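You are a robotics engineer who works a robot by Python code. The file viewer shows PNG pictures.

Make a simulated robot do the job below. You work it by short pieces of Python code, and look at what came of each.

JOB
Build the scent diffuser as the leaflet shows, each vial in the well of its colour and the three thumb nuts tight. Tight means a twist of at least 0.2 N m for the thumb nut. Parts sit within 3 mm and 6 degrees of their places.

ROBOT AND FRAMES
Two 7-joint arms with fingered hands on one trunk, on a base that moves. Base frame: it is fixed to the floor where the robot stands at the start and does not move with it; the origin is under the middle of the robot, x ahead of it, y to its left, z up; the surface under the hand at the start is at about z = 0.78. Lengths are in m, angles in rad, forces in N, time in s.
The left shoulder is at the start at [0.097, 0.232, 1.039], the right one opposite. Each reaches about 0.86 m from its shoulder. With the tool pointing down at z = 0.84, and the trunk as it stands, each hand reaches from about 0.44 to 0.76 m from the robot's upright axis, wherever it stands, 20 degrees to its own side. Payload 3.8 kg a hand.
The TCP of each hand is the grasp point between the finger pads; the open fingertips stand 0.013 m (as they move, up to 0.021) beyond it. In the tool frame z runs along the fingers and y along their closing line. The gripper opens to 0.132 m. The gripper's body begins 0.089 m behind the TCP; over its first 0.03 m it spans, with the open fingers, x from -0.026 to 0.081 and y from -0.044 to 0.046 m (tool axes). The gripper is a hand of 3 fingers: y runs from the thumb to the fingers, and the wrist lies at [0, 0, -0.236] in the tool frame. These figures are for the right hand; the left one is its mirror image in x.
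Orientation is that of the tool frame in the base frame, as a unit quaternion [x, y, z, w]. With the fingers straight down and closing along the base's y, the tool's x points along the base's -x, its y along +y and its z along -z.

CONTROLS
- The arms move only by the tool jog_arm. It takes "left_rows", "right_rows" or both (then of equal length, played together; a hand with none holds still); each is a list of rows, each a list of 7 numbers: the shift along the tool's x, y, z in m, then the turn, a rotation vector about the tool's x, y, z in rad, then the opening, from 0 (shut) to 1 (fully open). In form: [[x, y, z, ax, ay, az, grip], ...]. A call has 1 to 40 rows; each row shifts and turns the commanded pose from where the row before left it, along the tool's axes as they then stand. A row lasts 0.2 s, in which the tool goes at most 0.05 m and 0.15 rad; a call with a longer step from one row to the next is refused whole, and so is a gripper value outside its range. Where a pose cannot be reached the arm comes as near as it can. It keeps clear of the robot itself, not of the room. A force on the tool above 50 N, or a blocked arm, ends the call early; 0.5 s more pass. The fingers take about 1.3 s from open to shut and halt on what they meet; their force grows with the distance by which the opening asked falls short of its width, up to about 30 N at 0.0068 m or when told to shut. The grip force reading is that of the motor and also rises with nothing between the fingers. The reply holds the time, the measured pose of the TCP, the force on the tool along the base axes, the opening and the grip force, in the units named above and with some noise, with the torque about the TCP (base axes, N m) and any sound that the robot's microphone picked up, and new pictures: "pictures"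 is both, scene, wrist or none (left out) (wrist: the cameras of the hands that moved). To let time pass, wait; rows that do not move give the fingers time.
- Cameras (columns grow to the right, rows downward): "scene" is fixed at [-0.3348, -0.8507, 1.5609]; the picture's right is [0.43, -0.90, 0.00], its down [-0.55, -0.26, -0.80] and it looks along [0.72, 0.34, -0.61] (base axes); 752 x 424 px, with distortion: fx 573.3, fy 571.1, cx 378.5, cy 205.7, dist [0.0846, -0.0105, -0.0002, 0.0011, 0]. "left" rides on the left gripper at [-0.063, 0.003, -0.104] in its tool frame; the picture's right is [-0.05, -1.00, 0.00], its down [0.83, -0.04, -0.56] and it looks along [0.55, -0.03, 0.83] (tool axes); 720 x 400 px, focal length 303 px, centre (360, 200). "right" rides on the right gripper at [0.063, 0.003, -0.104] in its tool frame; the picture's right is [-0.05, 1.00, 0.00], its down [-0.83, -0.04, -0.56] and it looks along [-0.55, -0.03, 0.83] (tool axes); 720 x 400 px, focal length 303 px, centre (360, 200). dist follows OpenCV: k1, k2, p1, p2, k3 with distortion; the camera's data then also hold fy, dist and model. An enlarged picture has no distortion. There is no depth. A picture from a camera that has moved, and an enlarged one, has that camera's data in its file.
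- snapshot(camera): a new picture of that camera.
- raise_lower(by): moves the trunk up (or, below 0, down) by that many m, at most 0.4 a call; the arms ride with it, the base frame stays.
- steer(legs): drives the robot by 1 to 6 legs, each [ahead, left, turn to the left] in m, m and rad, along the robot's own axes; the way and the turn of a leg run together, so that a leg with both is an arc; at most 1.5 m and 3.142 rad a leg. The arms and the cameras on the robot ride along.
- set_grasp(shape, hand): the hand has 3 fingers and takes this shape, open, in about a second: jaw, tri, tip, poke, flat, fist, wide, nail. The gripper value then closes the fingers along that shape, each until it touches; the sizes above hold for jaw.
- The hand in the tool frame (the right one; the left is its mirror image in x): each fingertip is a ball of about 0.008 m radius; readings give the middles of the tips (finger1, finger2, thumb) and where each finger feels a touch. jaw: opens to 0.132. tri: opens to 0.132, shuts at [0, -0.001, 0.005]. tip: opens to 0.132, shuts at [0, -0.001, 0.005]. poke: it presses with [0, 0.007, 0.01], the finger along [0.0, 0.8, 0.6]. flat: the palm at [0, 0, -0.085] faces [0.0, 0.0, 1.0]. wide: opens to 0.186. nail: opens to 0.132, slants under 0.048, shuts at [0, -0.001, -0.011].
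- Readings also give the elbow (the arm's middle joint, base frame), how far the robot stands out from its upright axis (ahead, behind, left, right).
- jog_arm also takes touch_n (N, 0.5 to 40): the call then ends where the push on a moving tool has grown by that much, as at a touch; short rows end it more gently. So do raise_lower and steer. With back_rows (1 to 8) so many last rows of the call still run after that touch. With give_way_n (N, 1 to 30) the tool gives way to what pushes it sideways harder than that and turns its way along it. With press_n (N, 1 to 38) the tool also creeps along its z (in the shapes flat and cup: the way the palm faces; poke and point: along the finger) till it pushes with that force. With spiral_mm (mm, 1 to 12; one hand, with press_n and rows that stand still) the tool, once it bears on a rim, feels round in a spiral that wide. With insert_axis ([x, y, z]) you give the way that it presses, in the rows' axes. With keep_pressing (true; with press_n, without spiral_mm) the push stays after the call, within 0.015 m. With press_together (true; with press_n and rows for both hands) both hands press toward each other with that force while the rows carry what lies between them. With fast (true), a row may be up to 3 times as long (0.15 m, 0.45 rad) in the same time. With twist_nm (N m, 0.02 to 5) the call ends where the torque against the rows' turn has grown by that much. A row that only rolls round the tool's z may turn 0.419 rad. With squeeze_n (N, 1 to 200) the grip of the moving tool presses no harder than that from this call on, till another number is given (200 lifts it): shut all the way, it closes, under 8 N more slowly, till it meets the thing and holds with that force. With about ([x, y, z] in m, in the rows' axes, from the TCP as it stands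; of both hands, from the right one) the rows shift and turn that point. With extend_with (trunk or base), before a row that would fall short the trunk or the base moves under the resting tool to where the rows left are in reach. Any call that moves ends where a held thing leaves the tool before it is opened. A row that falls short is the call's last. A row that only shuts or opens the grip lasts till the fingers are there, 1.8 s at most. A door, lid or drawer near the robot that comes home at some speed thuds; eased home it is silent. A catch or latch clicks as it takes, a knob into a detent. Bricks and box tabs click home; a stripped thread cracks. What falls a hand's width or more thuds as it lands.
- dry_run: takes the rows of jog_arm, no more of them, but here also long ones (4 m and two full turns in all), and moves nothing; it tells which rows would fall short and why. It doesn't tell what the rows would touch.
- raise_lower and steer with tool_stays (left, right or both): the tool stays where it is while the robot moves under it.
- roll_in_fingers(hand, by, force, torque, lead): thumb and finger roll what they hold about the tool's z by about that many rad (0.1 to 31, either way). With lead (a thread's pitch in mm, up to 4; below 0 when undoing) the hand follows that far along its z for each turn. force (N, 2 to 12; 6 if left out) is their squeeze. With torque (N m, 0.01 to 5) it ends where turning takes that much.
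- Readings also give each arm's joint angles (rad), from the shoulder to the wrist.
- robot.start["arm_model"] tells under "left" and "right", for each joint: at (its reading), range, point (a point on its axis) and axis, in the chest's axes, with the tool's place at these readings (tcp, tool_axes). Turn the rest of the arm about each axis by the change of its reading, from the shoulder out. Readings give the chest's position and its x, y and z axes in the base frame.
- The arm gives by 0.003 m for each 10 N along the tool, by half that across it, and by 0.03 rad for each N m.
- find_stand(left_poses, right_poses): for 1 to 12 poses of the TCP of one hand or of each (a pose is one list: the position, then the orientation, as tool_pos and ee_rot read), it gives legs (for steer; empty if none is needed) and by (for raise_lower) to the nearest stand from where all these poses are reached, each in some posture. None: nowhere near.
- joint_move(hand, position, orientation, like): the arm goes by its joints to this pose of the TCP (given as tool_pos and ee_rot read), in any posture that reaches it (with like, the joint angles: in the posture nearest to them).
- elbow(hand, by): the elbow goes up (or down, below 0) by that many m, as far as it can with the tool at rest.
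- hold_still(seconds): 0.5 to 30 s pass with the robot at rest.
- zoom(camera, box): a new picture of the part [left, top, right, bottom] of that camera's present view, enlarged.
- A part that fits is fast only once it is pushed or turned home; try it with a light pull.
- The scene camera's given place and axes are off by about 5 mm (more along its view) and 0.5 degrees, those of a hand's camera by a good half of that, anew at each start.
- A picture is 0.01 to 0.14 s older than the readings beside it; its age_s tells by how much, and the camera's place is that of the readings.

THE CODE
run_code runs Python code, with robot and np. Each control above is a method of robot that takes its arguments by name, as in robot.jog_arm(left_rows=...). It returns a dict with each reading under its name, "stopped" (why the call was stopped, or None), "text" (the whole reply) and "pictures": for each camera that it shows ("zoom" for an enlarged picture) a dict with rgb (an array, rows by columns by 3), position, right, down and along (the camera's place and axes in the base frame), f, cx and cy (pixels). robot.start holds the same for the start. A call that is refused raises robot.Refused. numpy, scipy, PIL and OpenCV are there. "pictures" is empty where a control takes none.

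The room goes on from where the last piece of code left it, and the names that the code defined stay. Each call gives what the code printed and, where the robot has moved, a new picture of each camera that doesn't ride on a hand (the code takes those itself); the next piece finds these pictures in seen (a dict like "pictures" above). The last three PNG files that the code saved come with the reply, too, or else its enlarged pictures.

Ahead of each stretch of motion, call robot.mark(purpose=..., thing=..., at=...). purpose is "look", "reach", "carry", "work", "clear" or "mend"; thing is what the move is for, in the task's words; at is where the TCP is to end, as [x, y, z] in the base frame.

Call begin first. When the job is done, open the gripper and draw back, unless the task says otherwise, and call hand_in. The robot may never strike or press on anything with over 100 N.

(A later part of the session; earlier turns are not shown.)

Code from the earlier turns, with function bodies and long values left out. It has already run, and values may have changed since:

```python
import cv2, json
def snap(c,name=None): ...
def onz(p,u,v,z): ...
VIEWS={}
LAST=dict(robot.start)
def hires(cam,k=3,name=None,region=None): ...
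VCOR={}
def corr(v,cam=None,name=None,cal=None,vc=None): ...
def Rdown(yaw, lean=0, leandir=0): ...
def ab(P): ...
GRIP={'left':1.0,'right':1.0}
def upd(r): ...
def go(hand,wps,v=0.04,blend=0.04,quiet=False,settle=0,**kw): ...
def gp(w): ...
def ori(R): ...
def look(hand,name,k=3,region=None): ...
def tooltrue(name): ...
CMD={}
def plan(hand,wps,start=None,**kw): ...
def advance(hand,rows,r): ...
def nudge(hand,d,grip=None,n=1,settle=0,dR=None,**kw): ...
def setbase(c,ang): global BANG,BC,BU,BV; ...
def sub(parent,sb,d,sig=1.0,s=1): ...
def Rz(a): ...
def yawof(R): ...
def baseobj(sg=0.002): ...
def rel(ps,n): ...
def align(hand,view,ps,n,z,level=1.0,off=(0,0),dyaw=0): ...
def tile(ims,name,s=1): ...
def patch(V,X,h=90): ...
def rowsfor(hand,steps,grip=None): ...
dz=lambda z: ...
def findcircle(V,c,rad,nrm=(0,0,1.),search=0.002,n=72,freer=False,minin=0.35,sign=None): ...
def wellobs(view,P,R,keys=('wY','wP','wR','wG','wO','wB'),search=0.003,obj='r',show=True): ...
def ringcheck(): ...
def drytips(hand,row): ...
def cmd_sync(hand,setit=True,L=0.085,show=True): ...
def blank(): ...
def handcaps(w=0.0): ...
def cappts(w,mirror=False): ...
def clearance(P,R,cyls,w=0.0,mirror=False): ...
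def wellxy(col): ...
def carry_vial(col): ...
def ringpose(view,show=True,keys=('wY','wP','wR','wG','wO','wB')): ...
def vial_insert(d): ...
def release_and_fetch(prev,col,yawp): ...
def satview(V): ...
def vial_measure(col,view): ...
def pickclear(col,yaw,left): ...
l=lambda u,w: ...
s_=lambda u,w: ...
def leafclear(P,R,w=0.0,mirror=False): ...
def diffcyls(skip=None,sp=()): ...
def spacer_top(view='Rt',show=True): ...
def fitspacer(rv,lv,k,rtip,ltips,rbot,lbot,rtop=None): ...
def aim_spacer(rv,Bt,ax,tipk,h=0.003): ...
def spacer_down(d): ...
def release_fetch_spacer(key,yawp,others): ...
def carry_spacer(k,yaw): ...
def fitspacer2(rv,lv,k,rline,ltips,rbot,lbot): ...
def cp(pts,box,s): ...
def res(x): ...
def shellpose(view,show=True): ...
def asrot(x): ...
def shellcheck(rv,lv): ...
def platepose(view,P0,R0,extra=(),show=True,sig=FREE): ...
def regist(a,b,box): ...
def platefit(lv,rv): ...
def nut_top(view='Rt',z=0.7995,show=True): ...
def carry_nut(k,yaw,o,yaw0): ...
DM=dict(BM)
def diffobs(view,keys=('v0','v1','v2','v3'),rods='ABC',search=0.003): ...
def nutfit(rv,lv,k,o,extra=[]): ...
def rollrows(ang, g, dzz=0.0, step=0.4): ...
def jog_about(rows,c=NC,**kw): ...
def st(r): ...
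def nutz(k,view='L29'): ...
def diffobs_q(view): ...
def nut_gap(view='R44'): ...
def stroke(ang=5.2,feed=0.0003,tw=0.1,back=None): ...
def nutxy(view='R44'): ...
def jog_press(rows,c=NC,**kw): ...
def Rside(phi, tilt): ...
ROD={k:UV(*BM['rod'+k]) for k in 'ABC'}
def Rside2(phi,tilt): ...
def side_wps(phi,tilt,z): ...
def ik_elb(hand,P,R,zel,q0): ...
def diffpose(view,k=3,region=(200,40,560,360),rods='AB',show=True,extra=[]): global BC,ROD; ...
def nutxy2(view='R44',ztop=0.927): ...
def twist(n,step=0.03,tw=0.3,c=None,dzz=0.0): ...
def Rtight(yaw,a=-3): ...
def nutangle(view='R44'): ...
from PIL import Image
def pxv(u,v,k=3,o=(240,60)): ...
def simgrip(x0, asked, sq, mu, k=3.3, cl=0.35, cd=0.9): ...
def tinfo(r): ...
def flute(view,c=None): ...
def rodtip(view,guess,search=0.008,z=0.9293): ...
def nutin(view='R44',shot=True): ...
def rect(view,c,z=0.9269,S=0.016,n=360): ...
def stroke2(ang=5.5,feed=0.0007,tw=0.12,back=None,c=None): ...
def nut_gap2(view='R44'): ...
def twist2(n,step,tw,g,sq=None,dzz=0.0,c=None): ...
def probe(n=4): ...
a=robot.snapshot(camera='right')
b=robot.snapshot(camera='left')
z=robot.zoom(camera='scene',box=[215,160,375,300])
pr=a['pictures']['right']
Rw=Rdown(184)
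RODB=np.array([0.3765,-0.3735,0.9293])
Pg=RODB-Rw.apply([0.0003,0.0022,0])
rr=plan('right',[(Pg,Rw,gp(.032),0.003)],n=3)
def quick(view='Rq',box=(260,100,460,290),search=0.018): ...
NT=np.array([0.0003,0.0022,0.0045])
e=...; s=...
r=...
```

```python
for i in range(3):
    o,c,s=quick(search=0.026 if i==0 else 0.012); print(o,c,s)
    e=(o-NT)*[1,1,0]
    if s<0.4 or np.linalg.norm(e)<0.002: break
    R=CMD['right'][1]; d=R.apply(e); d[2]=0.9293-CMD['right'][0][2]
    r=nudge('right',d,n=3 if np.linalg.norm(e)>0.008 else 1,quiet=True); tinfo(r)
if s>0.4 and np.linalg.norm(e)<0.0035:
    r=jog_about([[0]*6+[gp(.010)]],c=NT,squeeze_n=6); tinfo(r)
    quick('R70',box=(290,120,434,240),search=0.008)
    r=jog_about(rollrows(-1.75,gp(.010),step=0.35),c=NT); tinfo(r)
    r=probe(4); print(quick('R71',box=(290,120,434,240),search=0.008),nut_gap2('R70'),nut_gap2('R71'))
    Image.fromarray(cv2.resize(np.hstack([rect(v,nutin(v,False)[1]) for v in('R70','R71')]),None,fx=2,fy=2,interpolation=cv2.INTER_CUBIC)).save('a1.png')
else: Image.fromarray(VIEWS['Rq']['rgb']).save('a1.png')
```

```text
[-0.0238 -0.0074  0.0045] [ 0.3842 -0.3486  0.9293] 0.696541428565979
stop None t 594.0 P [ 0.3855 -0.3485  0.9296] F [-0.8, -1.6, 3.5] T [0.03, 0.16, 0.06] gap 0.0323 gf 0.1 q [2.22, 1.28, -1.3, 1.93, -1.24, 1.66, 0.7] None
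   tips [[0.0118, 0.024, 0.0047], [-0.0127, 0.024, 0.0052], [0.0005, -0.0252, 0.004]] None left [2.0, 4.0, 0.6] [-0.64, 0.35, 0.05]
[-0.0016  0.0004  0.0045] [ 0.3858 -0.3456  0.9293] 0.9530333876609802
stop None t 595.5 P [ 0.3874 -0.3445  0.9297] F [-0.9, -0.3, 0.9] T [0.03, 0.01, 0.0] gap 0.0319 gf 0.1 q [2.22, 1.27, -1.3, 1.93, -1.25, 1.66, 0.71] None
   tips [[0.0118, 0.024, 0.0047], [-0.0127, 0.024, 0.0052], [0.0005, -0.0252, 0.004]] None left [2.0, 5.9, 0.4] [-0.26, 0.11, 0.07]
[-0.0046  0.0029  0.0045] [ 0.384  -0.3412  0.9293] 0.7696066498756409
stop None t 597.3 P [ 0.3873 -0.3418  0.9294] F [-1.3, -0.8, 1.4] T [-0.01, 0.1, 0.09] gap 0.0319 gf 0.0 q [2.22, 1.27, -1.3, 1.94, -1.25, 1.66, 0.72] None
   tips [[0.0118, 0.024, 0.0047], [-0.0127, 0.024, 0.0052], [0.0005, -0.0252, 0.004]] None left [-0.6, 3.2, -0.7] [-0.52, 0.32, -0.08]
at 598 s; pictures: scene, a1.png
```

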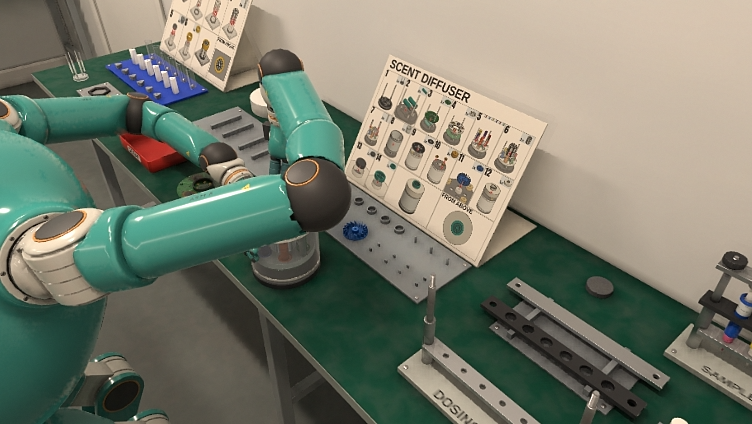

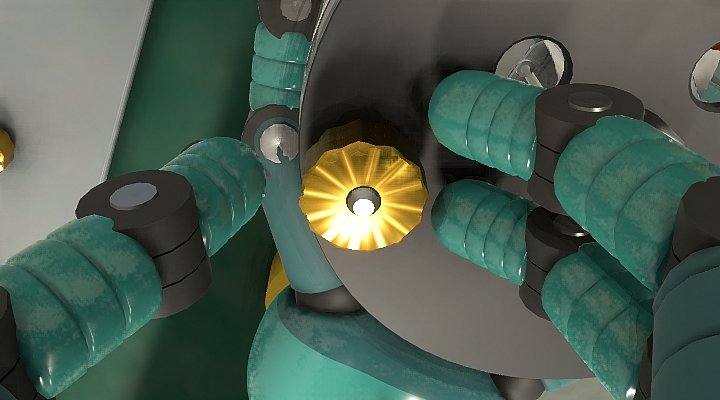

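```python
o,c,s=quick(search=0.016); print(o,c,s); e=(o-NT)*[1,1,0]
if s>0.4:
    R=CMD['right'][1]; d=R.apply(e)+[0,0.002,0]; d[2]=0; dl=[float(x) for x in R.inv().apply(d)]
    rows=[[x/2 for x in dl]+[0,0,0,gp(.030)],[x/2 for x in dl]+[0,0,0,gp(.026)],[0]*6+[gp(.010)]]
    r=jog_about(rows,c=NT,squeeze_n=6); tinfo(r)
    if 0.011<r['right_finger_gap']<0.02:
        quick('R70',box=(290,120,434,240),search=0.008)
        r=jog_about(rollrows(-1.75,gp(.010),step=0.35),c=NT); tinfo(r)
        r=probe(4); print(quick('R71',box=(290,120,434,240),search=0.008),nut_gap2('R70'),nut_gap2('R71'))
        Image.fromarray(cv2.resize(np.hstack([rect(v,nutin(v,False)[1]) for v in('R70','R71')]),None,fx=2,fy=2,interpolation=cv2.INTER_CUBIC)).save('a1.png')
    else: quick(); Image.fromarray(VIEWS['Rq']['rgb']).save('a1.png')
else: Image.fromarray(VIEWS['Rq']['rgb']).save('a1.png')
```

```text
[-0.0152  0.0037  0.0045] [ 0.3819 -0.3264  0.9293] 0.7763224244117737
stop None t 603.3 P [ 0.3841 -0.322   0.9335] F [-2.2, 3.1, 8.3] T [0.08, -0.04, -0.17] gap 0.0147 gf 3.6 q [2.24, 1.24, -1.29, 1.96, -1.23, 1.66, 0.78] None
   tips [[0.0122, 0.0147, 0.0045], [-0.0117, 0.0161, 0.0055], [-0.0007, -0.0136, 0.0028]] None left [1.5, -0.5, -0.2] [-0.73, 0.52, -0.05]
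stop stopped in row 6 (right hand): the held thing left the tool; the commanded pose is now the measured one t 606.1 P [ 0.3857 -0.3235  0.934 ] F [-0.2, -0.7, 0.3] T [-0.02, 0.01, -0.02] gap 0.0116 gf 5.6 q [2.13, 1.21, -1.14, 1.95, -1.27, 1.73, -0.73] None
   tips [[0.0122, 0.0097, 0.0025], [-0.0118, 0.0098, 0.0028], [0.0002, -0.01, 0.0021]] None left [-0.7, 1.9, 0.1] [-0.38, 0.26, -0.11]
613.0 R [0.3878, -0.3232, 0.9337] [0.1, 0.4, 0.2] [0.01, 0.03, -0.01] 0.1 [] | L [3.3, 4.1, 0.4] [-0.25, 0.12, 0.07] 9.8 0.1192 [True, True, True]
614.0 R [0.3878, -0.3232, 0.9337] [0.6, 0.2, 0.2] [0.0, 0.01, -0.03] 0.0 [] | L [3.0, 4.7, 0.2] [-0.26, 0.1, 0.06] 9.8 0.1192 [True, True, True]
615.0 R [0.3878, -0.3232, 0.9337] [0.0, -0.3, -0.2] [0.03, 0.01, 0.02] 0.1 [] | L [4.2, 4.8, 0.0] [-0.27, 0.07, 0.09] 10.1 0.1192 [True, True, True]
615.9 R [0.3878, -0.3232, 0.9337] [-0.8, 0.4, 0.6] [-0.03, -0.02, 0.0] 0.1 [] | L [1.3, 1.3, -1.0] [-0.37, 0.23, 0.0] 9.5 0.1192 []
(array([-0.0052, -0.0043,  0.0045]), array([ 0.3818, -0.3185,  0.9293]), 0.22048981487751007) (-2.74, 0.5, array([ 0.3835, -0.323 ,  0.9333])) (-1.79, 0.65, array([ 0.3871, -0.3227,  0.9355]))
at 617 s; pictures: scene, a1.png
```

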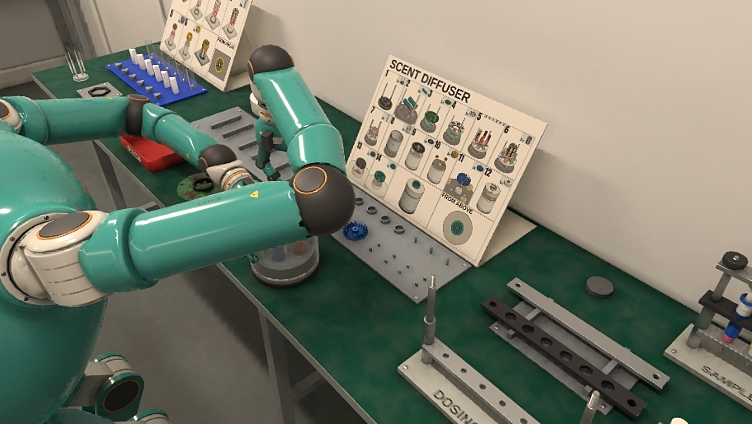

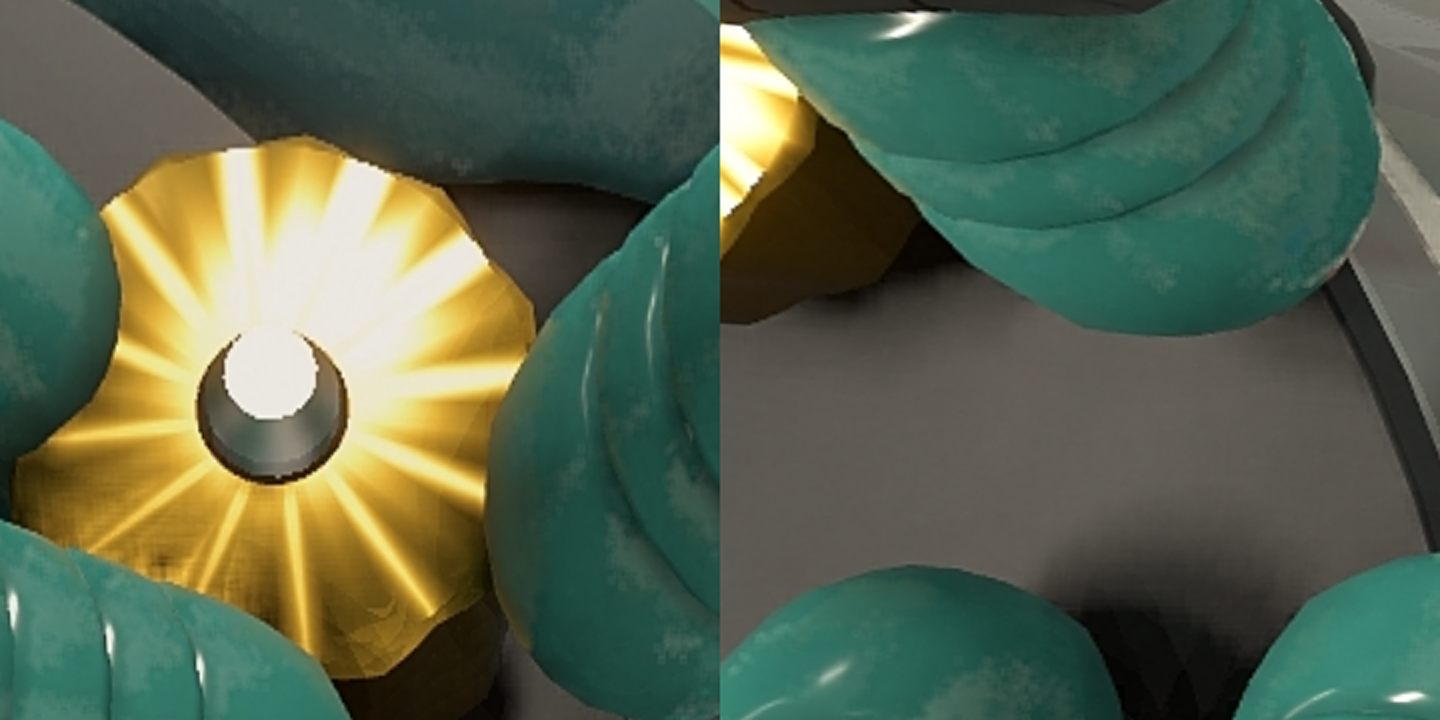

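```python
Pc,Rc=CMD['right']; rr=plan('right',[(Pc+dz(0.022),None,gp(.032),0.008)],n=3,start=(Pc,Rc))
r=upd(robot.jog_arm(right_rows=rr,left_rows=[[0]*6+[0.5]]*len(rr),squeeze_n=24)); advance('right',rr,r); GRIP['right']=rr[-1][6]; GRIP['left']=0.5; tinfo(r)
ims=[]
for i in range(4):
    r=probe(1); ims.append(robot.snapshot(camera='right')['pictures']['right']['rgb'])
print(r['left_fingertips'],r.get('left_touch'),r['left_tool_pos'])
Image.fromarray(np.vstack([np.hstack(ims[:2]),np.hstack(ims[2:])])).save('a1.png')
```

```text
stop None t 620.9 P [ 0.3877 -0.3214  0.9553] F [0.4, -0.2, 0.0] T [0.0, 0.01, 0.02] gap 0.0315 gf 0.1 q [2.17, 1.2, -1.12, 1.92, -1.24, 1.77, -0.73] None
   tips [[0.0118, 0.0223, 0.0055], [-0.012, 0.0226, 0.0051], [0.0002, -0.0245, 0.0039]] None left [-1.1, -4.9, 0.4] [-0.68, 0.3, -0.13]
621.8 R [0.3876, -0.3213, 0.9549] [-1.0, -0.3, 0.6] [0.02, -0.02, -0.02] 0.0 [] | L [3.4, 5.7, 0.9] [-0.21, 0.13, -0.02] 24.2 0.1132 [True, True, True]
622.3 R [0.3876, -0.3213, 0.955] [-0.8, 0.7, 0.5] [-0.01, -0.03, 0.0] 0.1 [] | L [-1.1, 0.2, -0.4] [-0.37, 0.22, -0.17] 23.9 0.1123 []
623.0 R [0.3877, -0.3213, 0.955] [-0.1, -1.3, 0.6] [0.01, 0.04, -0.01] 0.1 [] | L [6.5, 5.4, -0.2] [-0.22, 0.06, 0.13] 23.3 0.1123 [True, True, True]
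623.5 R [0.3877, -0.3213, 0.955] [0.0, 0.4, 0.4] [-0.03, 0.04, -0.01] 0.1 [] | L [-1.2, 0.1, -0.1] [-0.21, 0.24, -0.21] 24.4 0.1124 []
[[-0.0121, 0.0663, 0.0033], [0.0117, 0.0669, 0.004], [0.0001, -0.0677, 0.0017]] None [0.3298, -0.349, 0.8628]
at 624 s; pictures: scene, a1.png
```

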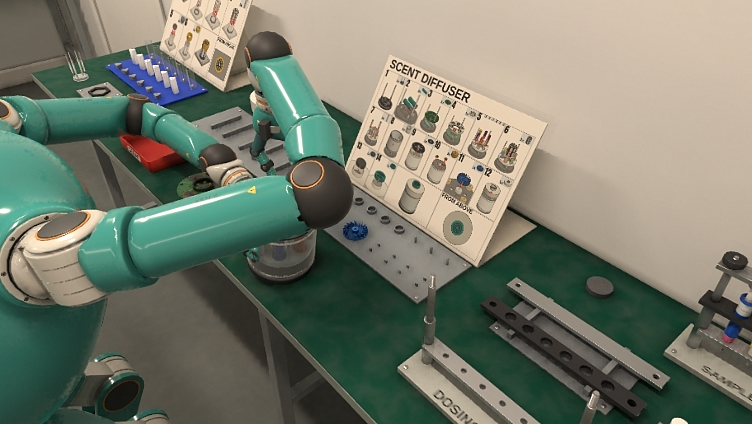

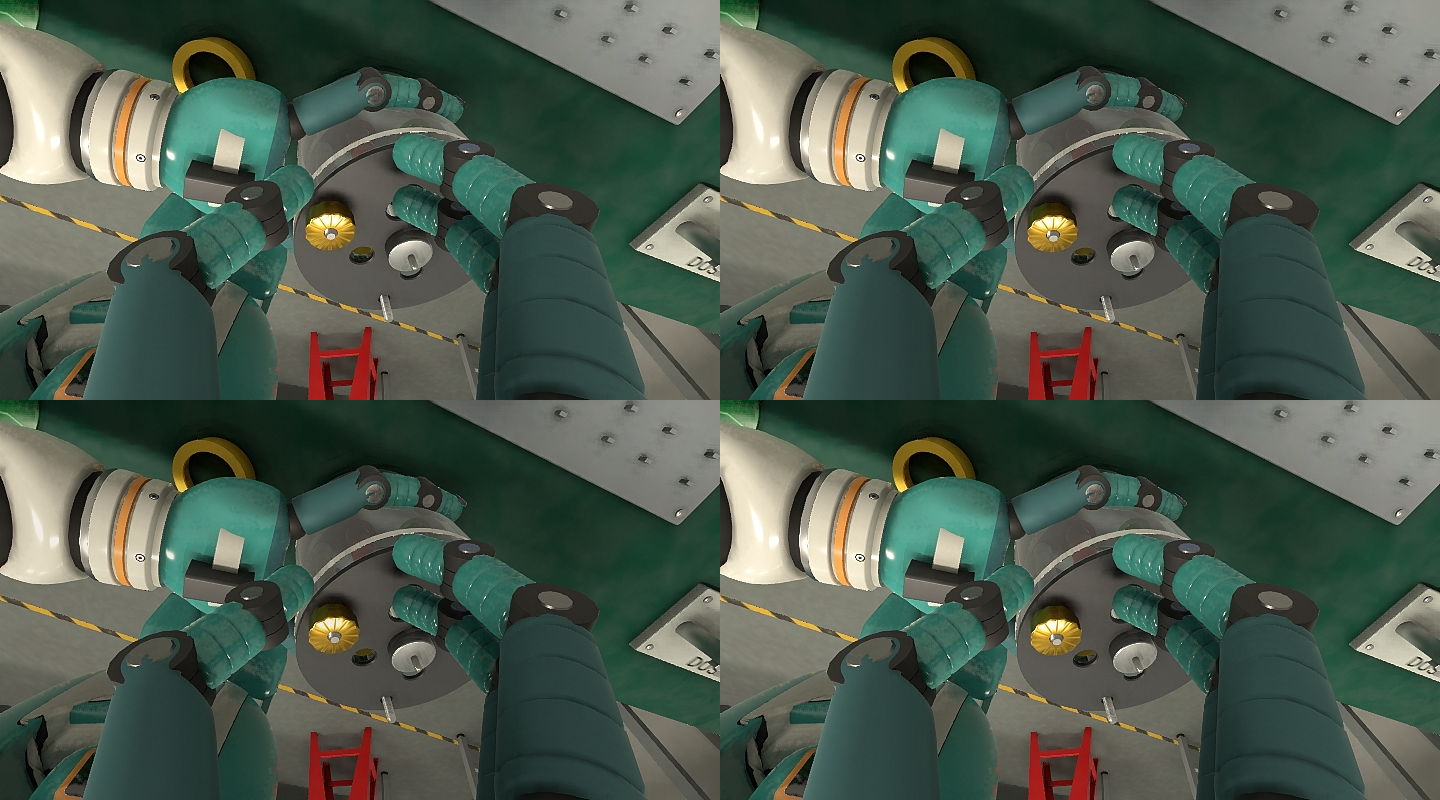

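```python
PLc,RLc=CMD['left']; eL=np.array([np.cos(np.radians(66)),np.sin(np.radians(66)),0])
robot.mark(purpose='mend',thing='clear shell',at=[float(x) for x in PLc+0.018*eL+dz(0.008)])
r=go('left',[(PLc+0.001*eL,None,0.8,0.004),(PLc+0.018*eL+dz(0.008),None,0.97,0.008)],quiet=True,squeeze_n=14); print(r['clock'],r['left_force'],r['left_wrist_torque'],r['left_finger_force'],r['left_fingertips'],r.get('left_touch'))
ims=[]
for i in range(4):
    r=probe(1); ims.append(robot.zoom(camera='right',box=[250,120,502,330])['pictures']['zoom']['rgb'])
Image.fromarray(np.vstack([np.hstack(ims[:2]),np.hstack(ims[2:])])).save('a1.png')
```

```text
626.0 [0.4, -0.4, 1.0] [-0.01, 0.02, -0.01] 0.1 [[-0.0116, 0.099, -0.0115], [0.0118, 0.0975, -0.0103], [0.0, -0.0989, -0.0134]] None
626.5 R [0.3874, -0.3216, 0.955] [0.0, -0.5, -0.1] [0.0, 0.02, 0.01] 0.0 [] | L [-0.6, 0.1, 0.2] [-0.01, -0.02, 0.01] 0.1 0.1801 []
627.0 R [0.3874, -0.3216, 0.955] [-0.4, -0.6, 0.0] [0.01, 0.01, 0.0] 0.0 [] | L [-1.0, -0.6, -0.5] [-0.01, -0.04, 0.02] 0.0 0.1801 []
627.5 R [0.3874, -0.3216, 0.955] [0.1, -0.6, 0.6] [-0.03, 0.01, -0.01] 0.1 [] | L [1.0, -0.3, 0.4] [-0.01, -0.01, 0.01] 0.0 0.1801 []
628.0 R [0.3874, -0.3216, 0.955] [-0.3, 0.1, 0.2] [0.02, 0.0, 0.01] 0.0 [] | L [-0.2, -0.5, -0.1] [0.02, 0.03, 0.0] 0.1 0.1801 []
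at 628 s; pictures: scene, a1.png
```

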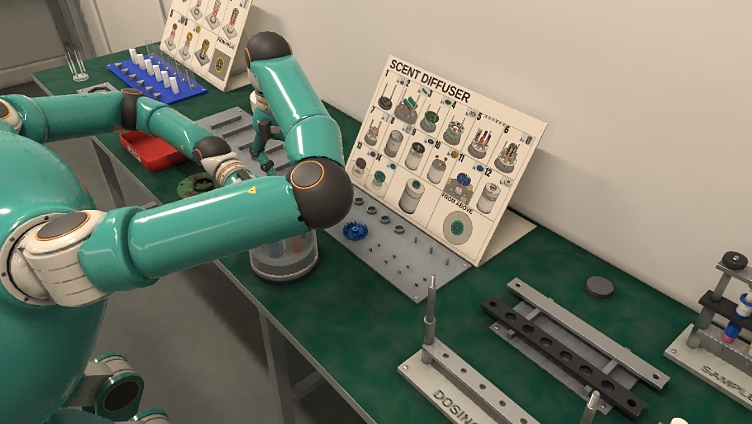

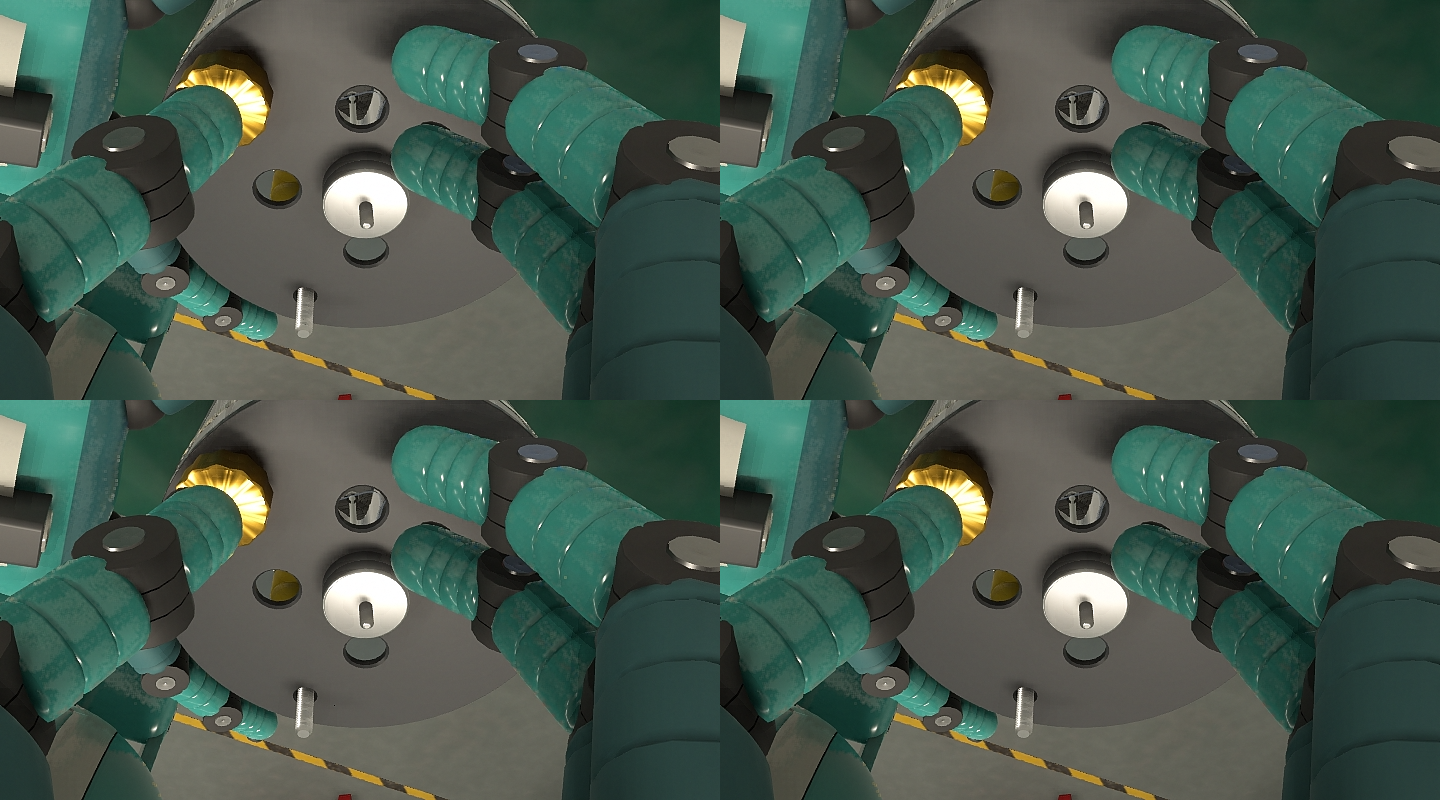

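```python
look('right','R72',4,(220,90,520,370)); V=corr('R72'); Image.fromarray(V['rgb']).save('a1.png')
v,_=hires('left',2,'L72',(0,0,720,400)); Image.fromarray(v['rgb']).save('a2.png')
snap('scene'); v,_=hires('scene',6,'S92',(170,120,380,300)); Image.fromarray(v['rgb']).save('a3.png'); print(ori(CMD['right'][1]),tooltrue('R72')[0])
```

```text
yaw 271.61 z [ 0.008   0.0097 -0.9999] [ 0.3871 -0.3217  0.9547]
at 628 s; pictures: a1.png, a2.png, a3.png
```

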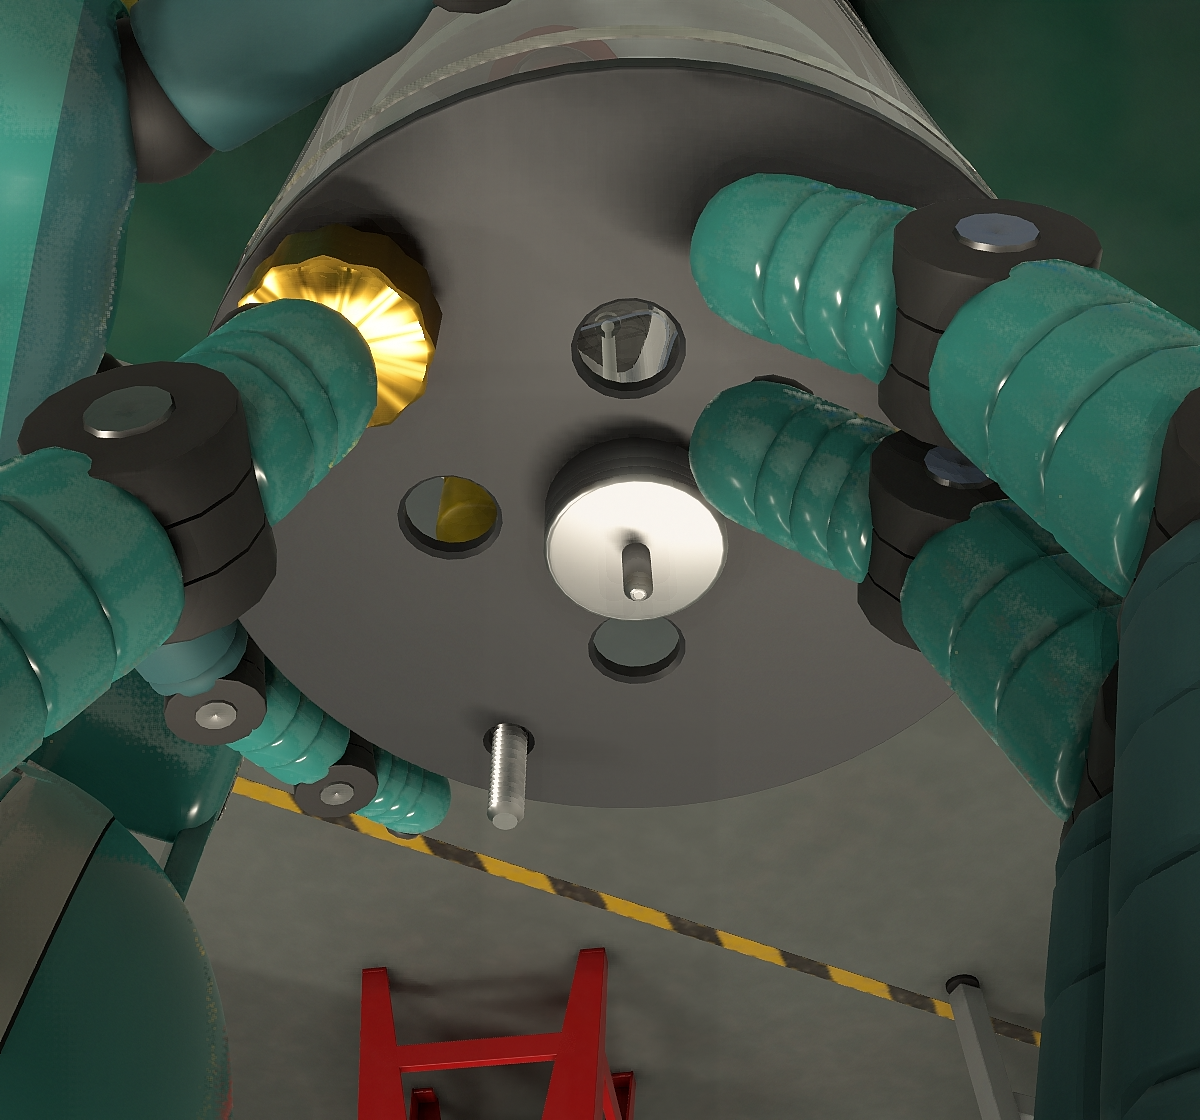

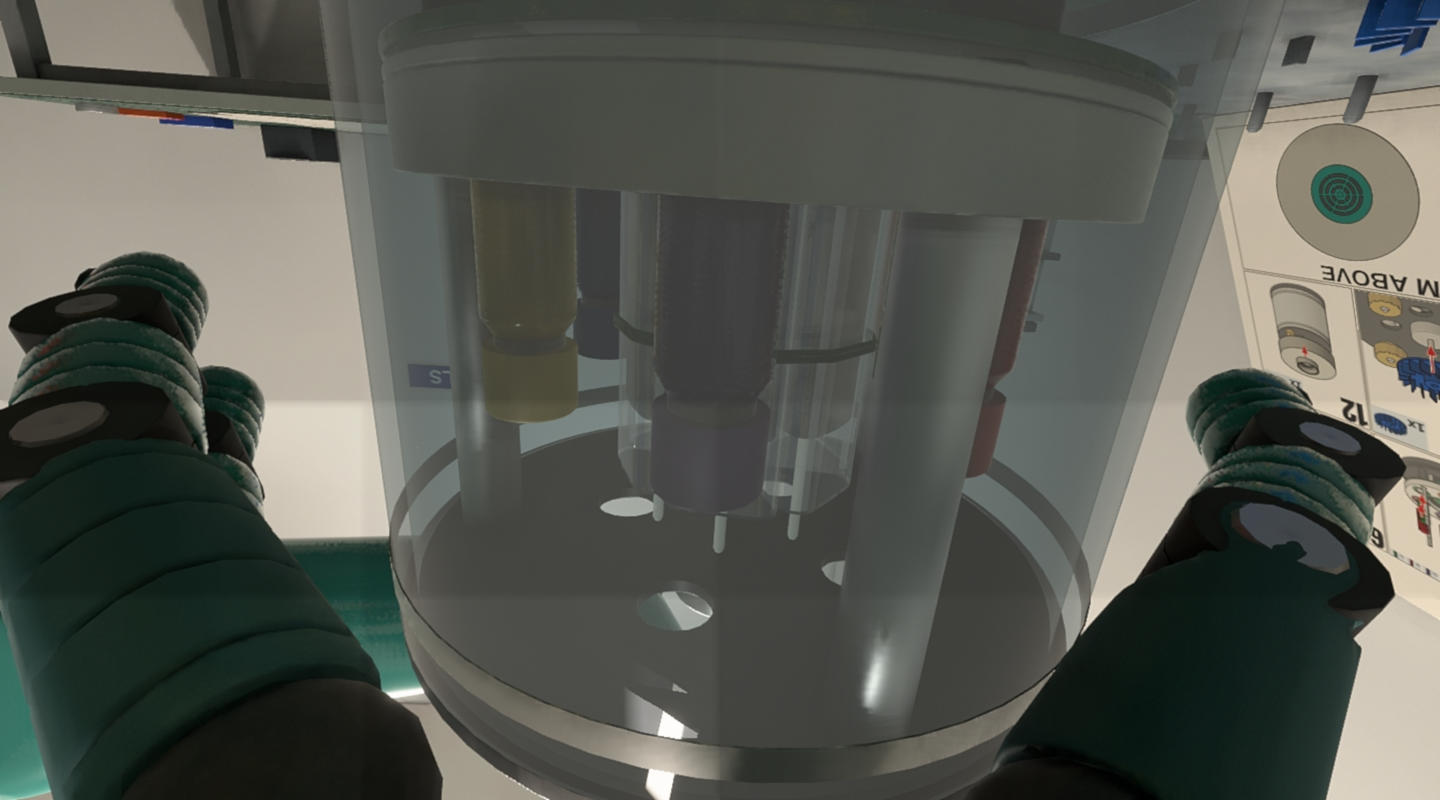

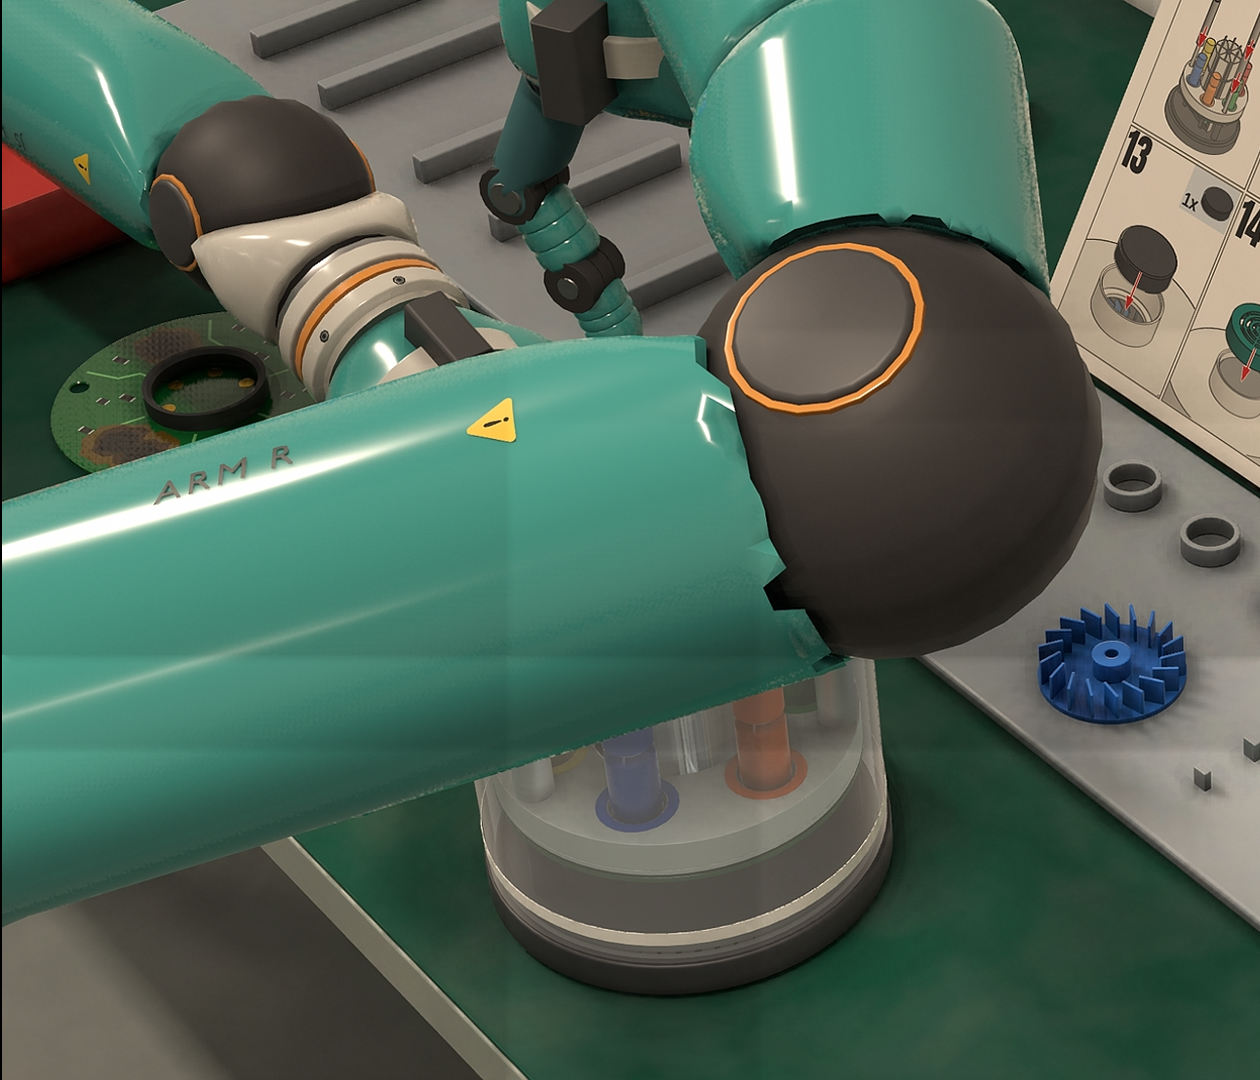

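```python
V=corr('R72'); h=onz(V,636,550,0.9226); a_=onz(V,505,821,0.9293); print(h,a_,np.linalg.norm((a_-h)[:2]))
BC=h*[1,1,0]; dA=np.array(DM['rodA']); setbase(BC,np.degrees(np.arctan2(*(a_-h)[1::-1])-np.arctan2(dA[1],dA[0])))
ps=diffpose('R73',4,(220,90,520,370),rods='A'); print(ROD,ab(BC),BANG,{k:np.degrees(np.arctan2(*(ROD[k]-BC)[1::-1])).round(1) for k in ROD})
print(CMD['left'][0],ori(CMD['left'][1]),LAST['left_elbow']); blank()
```

```text
[ 0.3435 -0.3333  0.9226] [ 0.2955 -0.3128  0.9293] 0.0521850171294088
R73 ['b:v0', 'b:v1', 'b:v3', 'b:rodA']
rms 1.48 [] {'R73': [0.0, -0.0, 0.2, -0.0, 0.1, 0.0]}
[ 0.343  -0.3333 -0.    ] 46.583517903021225
{'A': array([ 0.2953, -0.3126,  0.9293]), 'B': array([ 0.3788, -0.2955,  0.9293]), 'C': array([ 0.3663, -0.3799,  0.9293])} [ 0.4475 -0.1689] 46.583517903021225 {'A': np.float64(156.6), 'B': np.float64(46.6), 'C': np.float64(-63.4)}
[ 0.3385 -0.3343  0.8711] yaw 156.61 z [-0.3866 -0.8848 -0.2602] [0.5047, 0.1674, 0.9218]
at 628 s; pictures: z0.png
```

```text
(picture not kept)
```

```python
cmd_sync('right'); PLc,RLc=CMD['left']; PLo=np.array([*(ROD['B']+0.13*eL)[:2],0.965])
lr=plan('left',[(PLc+0.09*eL+dz(0.025),None,0.93),(PLo,Rside(66,15),0.8)],v=0.025,blend=0.03)
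Rw=Rtight(250,-6); NT=np.array([0.0008,0.0022,0.0045]); Pg=ROD['B']-Rw.apply(NT); Pg[2]=0.9355; Pc=CMD['right'][0]
rr=plan('right',[(np.array([Pg[0],Pg[1],0.948]),Rw,gp(.028),0.012),(Pg,None,None,0.006)],blend=0.006)
n0=max(len(lr)-3,0); rr=[[0]*6+[GRIP['right']]]*n0+rr+[[0]*6+[gp(.028)]]; lr=lr+[[0]*6+[lr[-1][6]]]*(len(rr)-len(lr)); print(len(rr))
d=robot.dry_run(left_rows=lr,right_rows=rr); print(d['text'][:300])
if d['text'].startswith('every row'):
    robot.mark(purpose='reach',thing='thumb nut',at=[float(x) for x in Pg])
    r=upd(robot.jog_arm(left_rows=lr,right_rows=rr)); advance('left',lr,r); advance('right',rr,r); GRIP['left']=lr[-1][6]; GRIP['right']=rr[-1][6]; tinfo(r); print(r['left_elbow'],r['left_tool_pos'])
    print(nutin(),nut_gap2()); v,_=hires('left',2,'L73',(0,0,720,400)); Image.fromarray(v['rgb']).save('a2.png'); Image.fromarray(VIEWS['R44']['rgb']).save('a1.png')
else: blank()
```

```text
cmd [ 0.3873 -0.3222  0.9557] yaw 271.58 z [ 0.0094  0.0091 -0.9999] n 13 res 0.21 | was [ 0.3872 -0.3235  0.9537] yaw 271.61 z [ 0.008   0.0097 -0.9999]
14
every row is in reach
left fingertips at the last pose, as now bent (base frame): [[0.344, -0.123, 0.952], [0.343, -0.129, 0.975], [0.525, -0.203, 0.965]]
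right fingertips at the last pose, as now bent (base frame): [[0.382, -0.32, 0.933], [0.359, -0.312, 0.933], [0.387, -0.27, 0.929]]
stop None t 631.1 P [ 0.3771 -0.2937  0.9339] F [0.0, -0.6, 0.2] T [-0.02, 0.02, -0.01] gap 0.0277 gf 0.0 q [2.22, 1.09, -1.22, 1.97, -1.27, 1.78, -0.22] None
   tips [[0.012, 0.0216, 0.005], [-0.0117, 0.0216, 0.0046], [0.0, -0.0229, 0.0037]] None left [-0.2, 0.4, -0.1] [-0.02, -0.01, 0.02]
[0.475, 0.3247, 0.9621] [0.4304, -0.1754, 0.9625]
(array([0.0005, 0.0028, 0.0048]), array([ 0.377 , -0.2959,  0.9293]), 0.9309465885162354) (-2.26, 0.94, array([ 0.3777, -0.2927,  0.9341]))
at 631 s; pictures: scene, a2.png, a1.png
```

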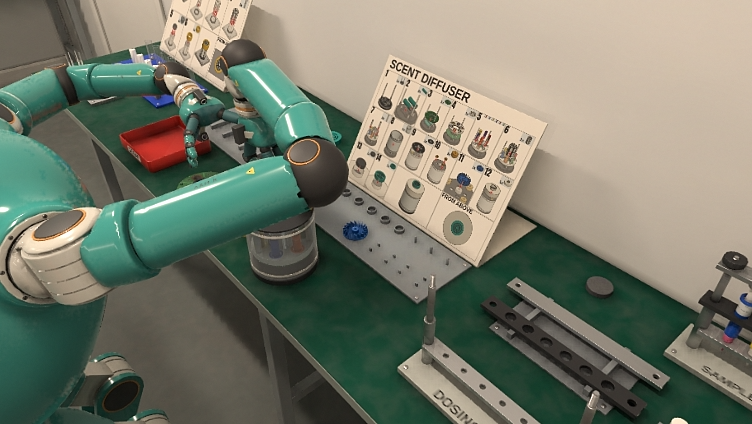

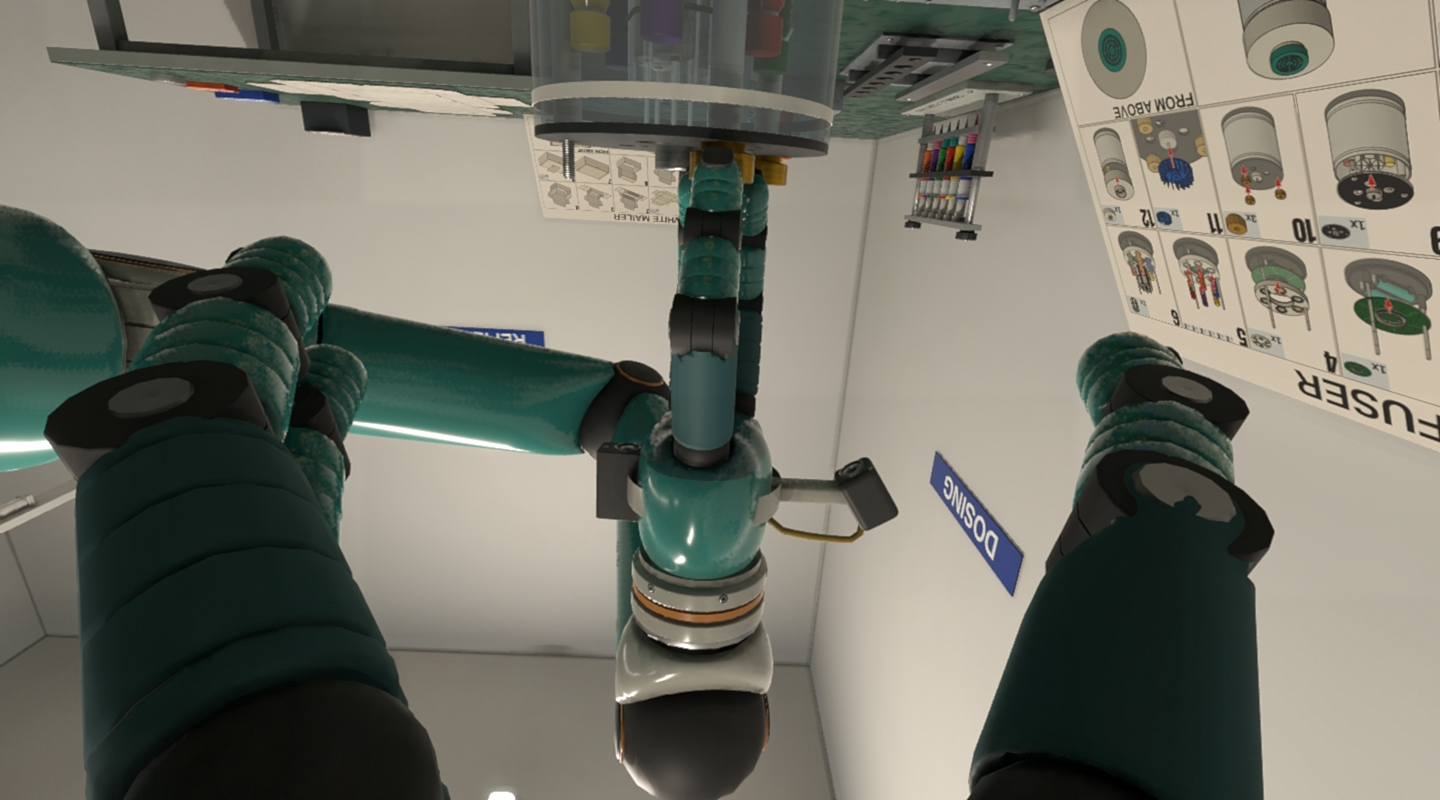

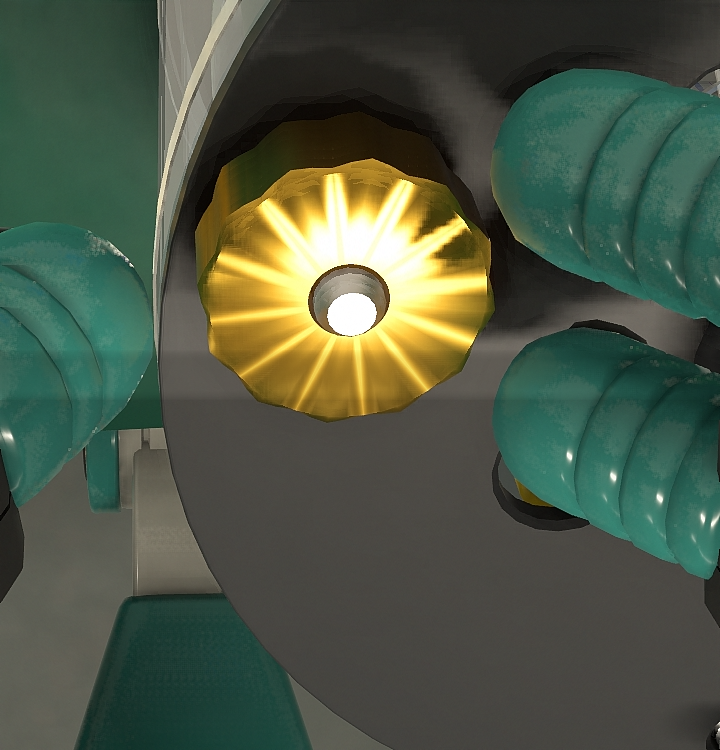

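```python
def side(name='Ls',k=6,reg=(255,20,435,120)):
    v,_=hires('left',k,name,reg); return v['rgb'][::-1,::-1]
Image.fromarray(side()).resize((1440,800),Image.LANCZOS).save('a1.png')
```

```text
at 631 s; pictures: a1.png
```

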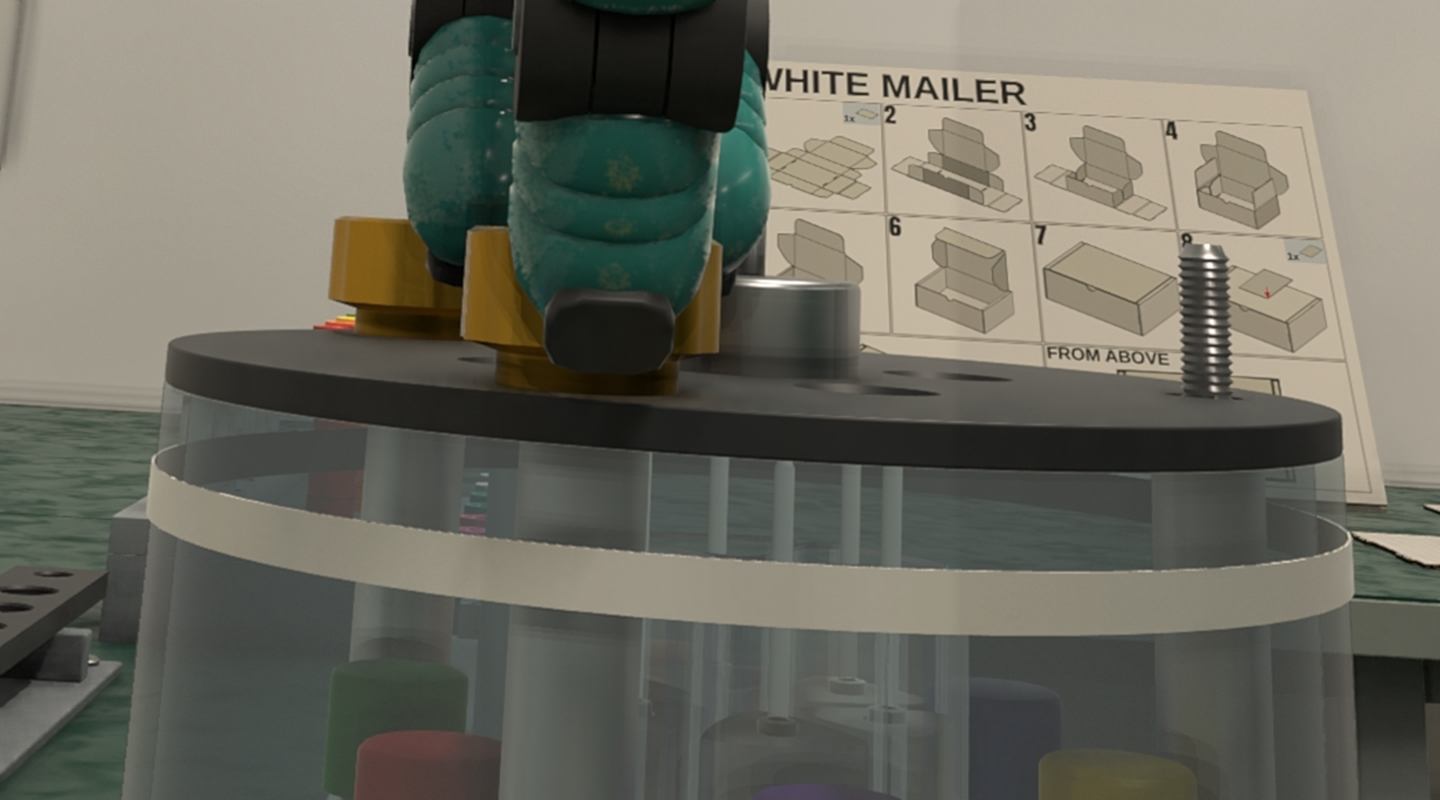

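```python
o,RODB,s=nutin('R44',False); P,R=tooltrue('R44'); err=P-CMD['right'][0]; print('err',err)
Rw=Rtight(243,-4.5); Pg=RODB-Rw.apply(NT); Pg[2]=0.9280
r=go('right',[(Pg-err*[.7,.7,0]+dz(0.003),Rw,None,0.002),(Pg-err*[.7,.7,0],Rw,gp(.025),0.0015)],blend=0.001,settle=1,quiet=True); tinfo(r); print(nutin(),tooltrue('R44')[0])
Image.fromarray(side(reg=(300,30,420,97))).resize((1440,804),Image.LANCZOS).save('a1.png')
```

```text
err [-0.0013  0.0001 -0.0014]
stop None t 632.5 P [ 0.3778 -0.2933  0.9278] F [0.2, 0.0, -0.1] T [0.03, 0.01, -0.01] gap 0.0264 gf 0.1 q [2.2, 1.11, -1.22, 1.98, -1.26, 1.75, -0.11] None
   tips [[0.0126, 0.0211, 0.0048], [-0.0124, 0.0212, 0.0051], [0.001, -0.0222, 0.0037]] None left [-0.2, 0.4, -0.2] [-0.01, -0.02, -0.01]
(array([0.0008, 0.002 , 0.0047]), array([ 0.3774, -0.2954,  0.9293]), 0.8619638085365295) [ 0.3778 -0.2929  0.9279]
at 633 s; pictures: scene, a1.png
```

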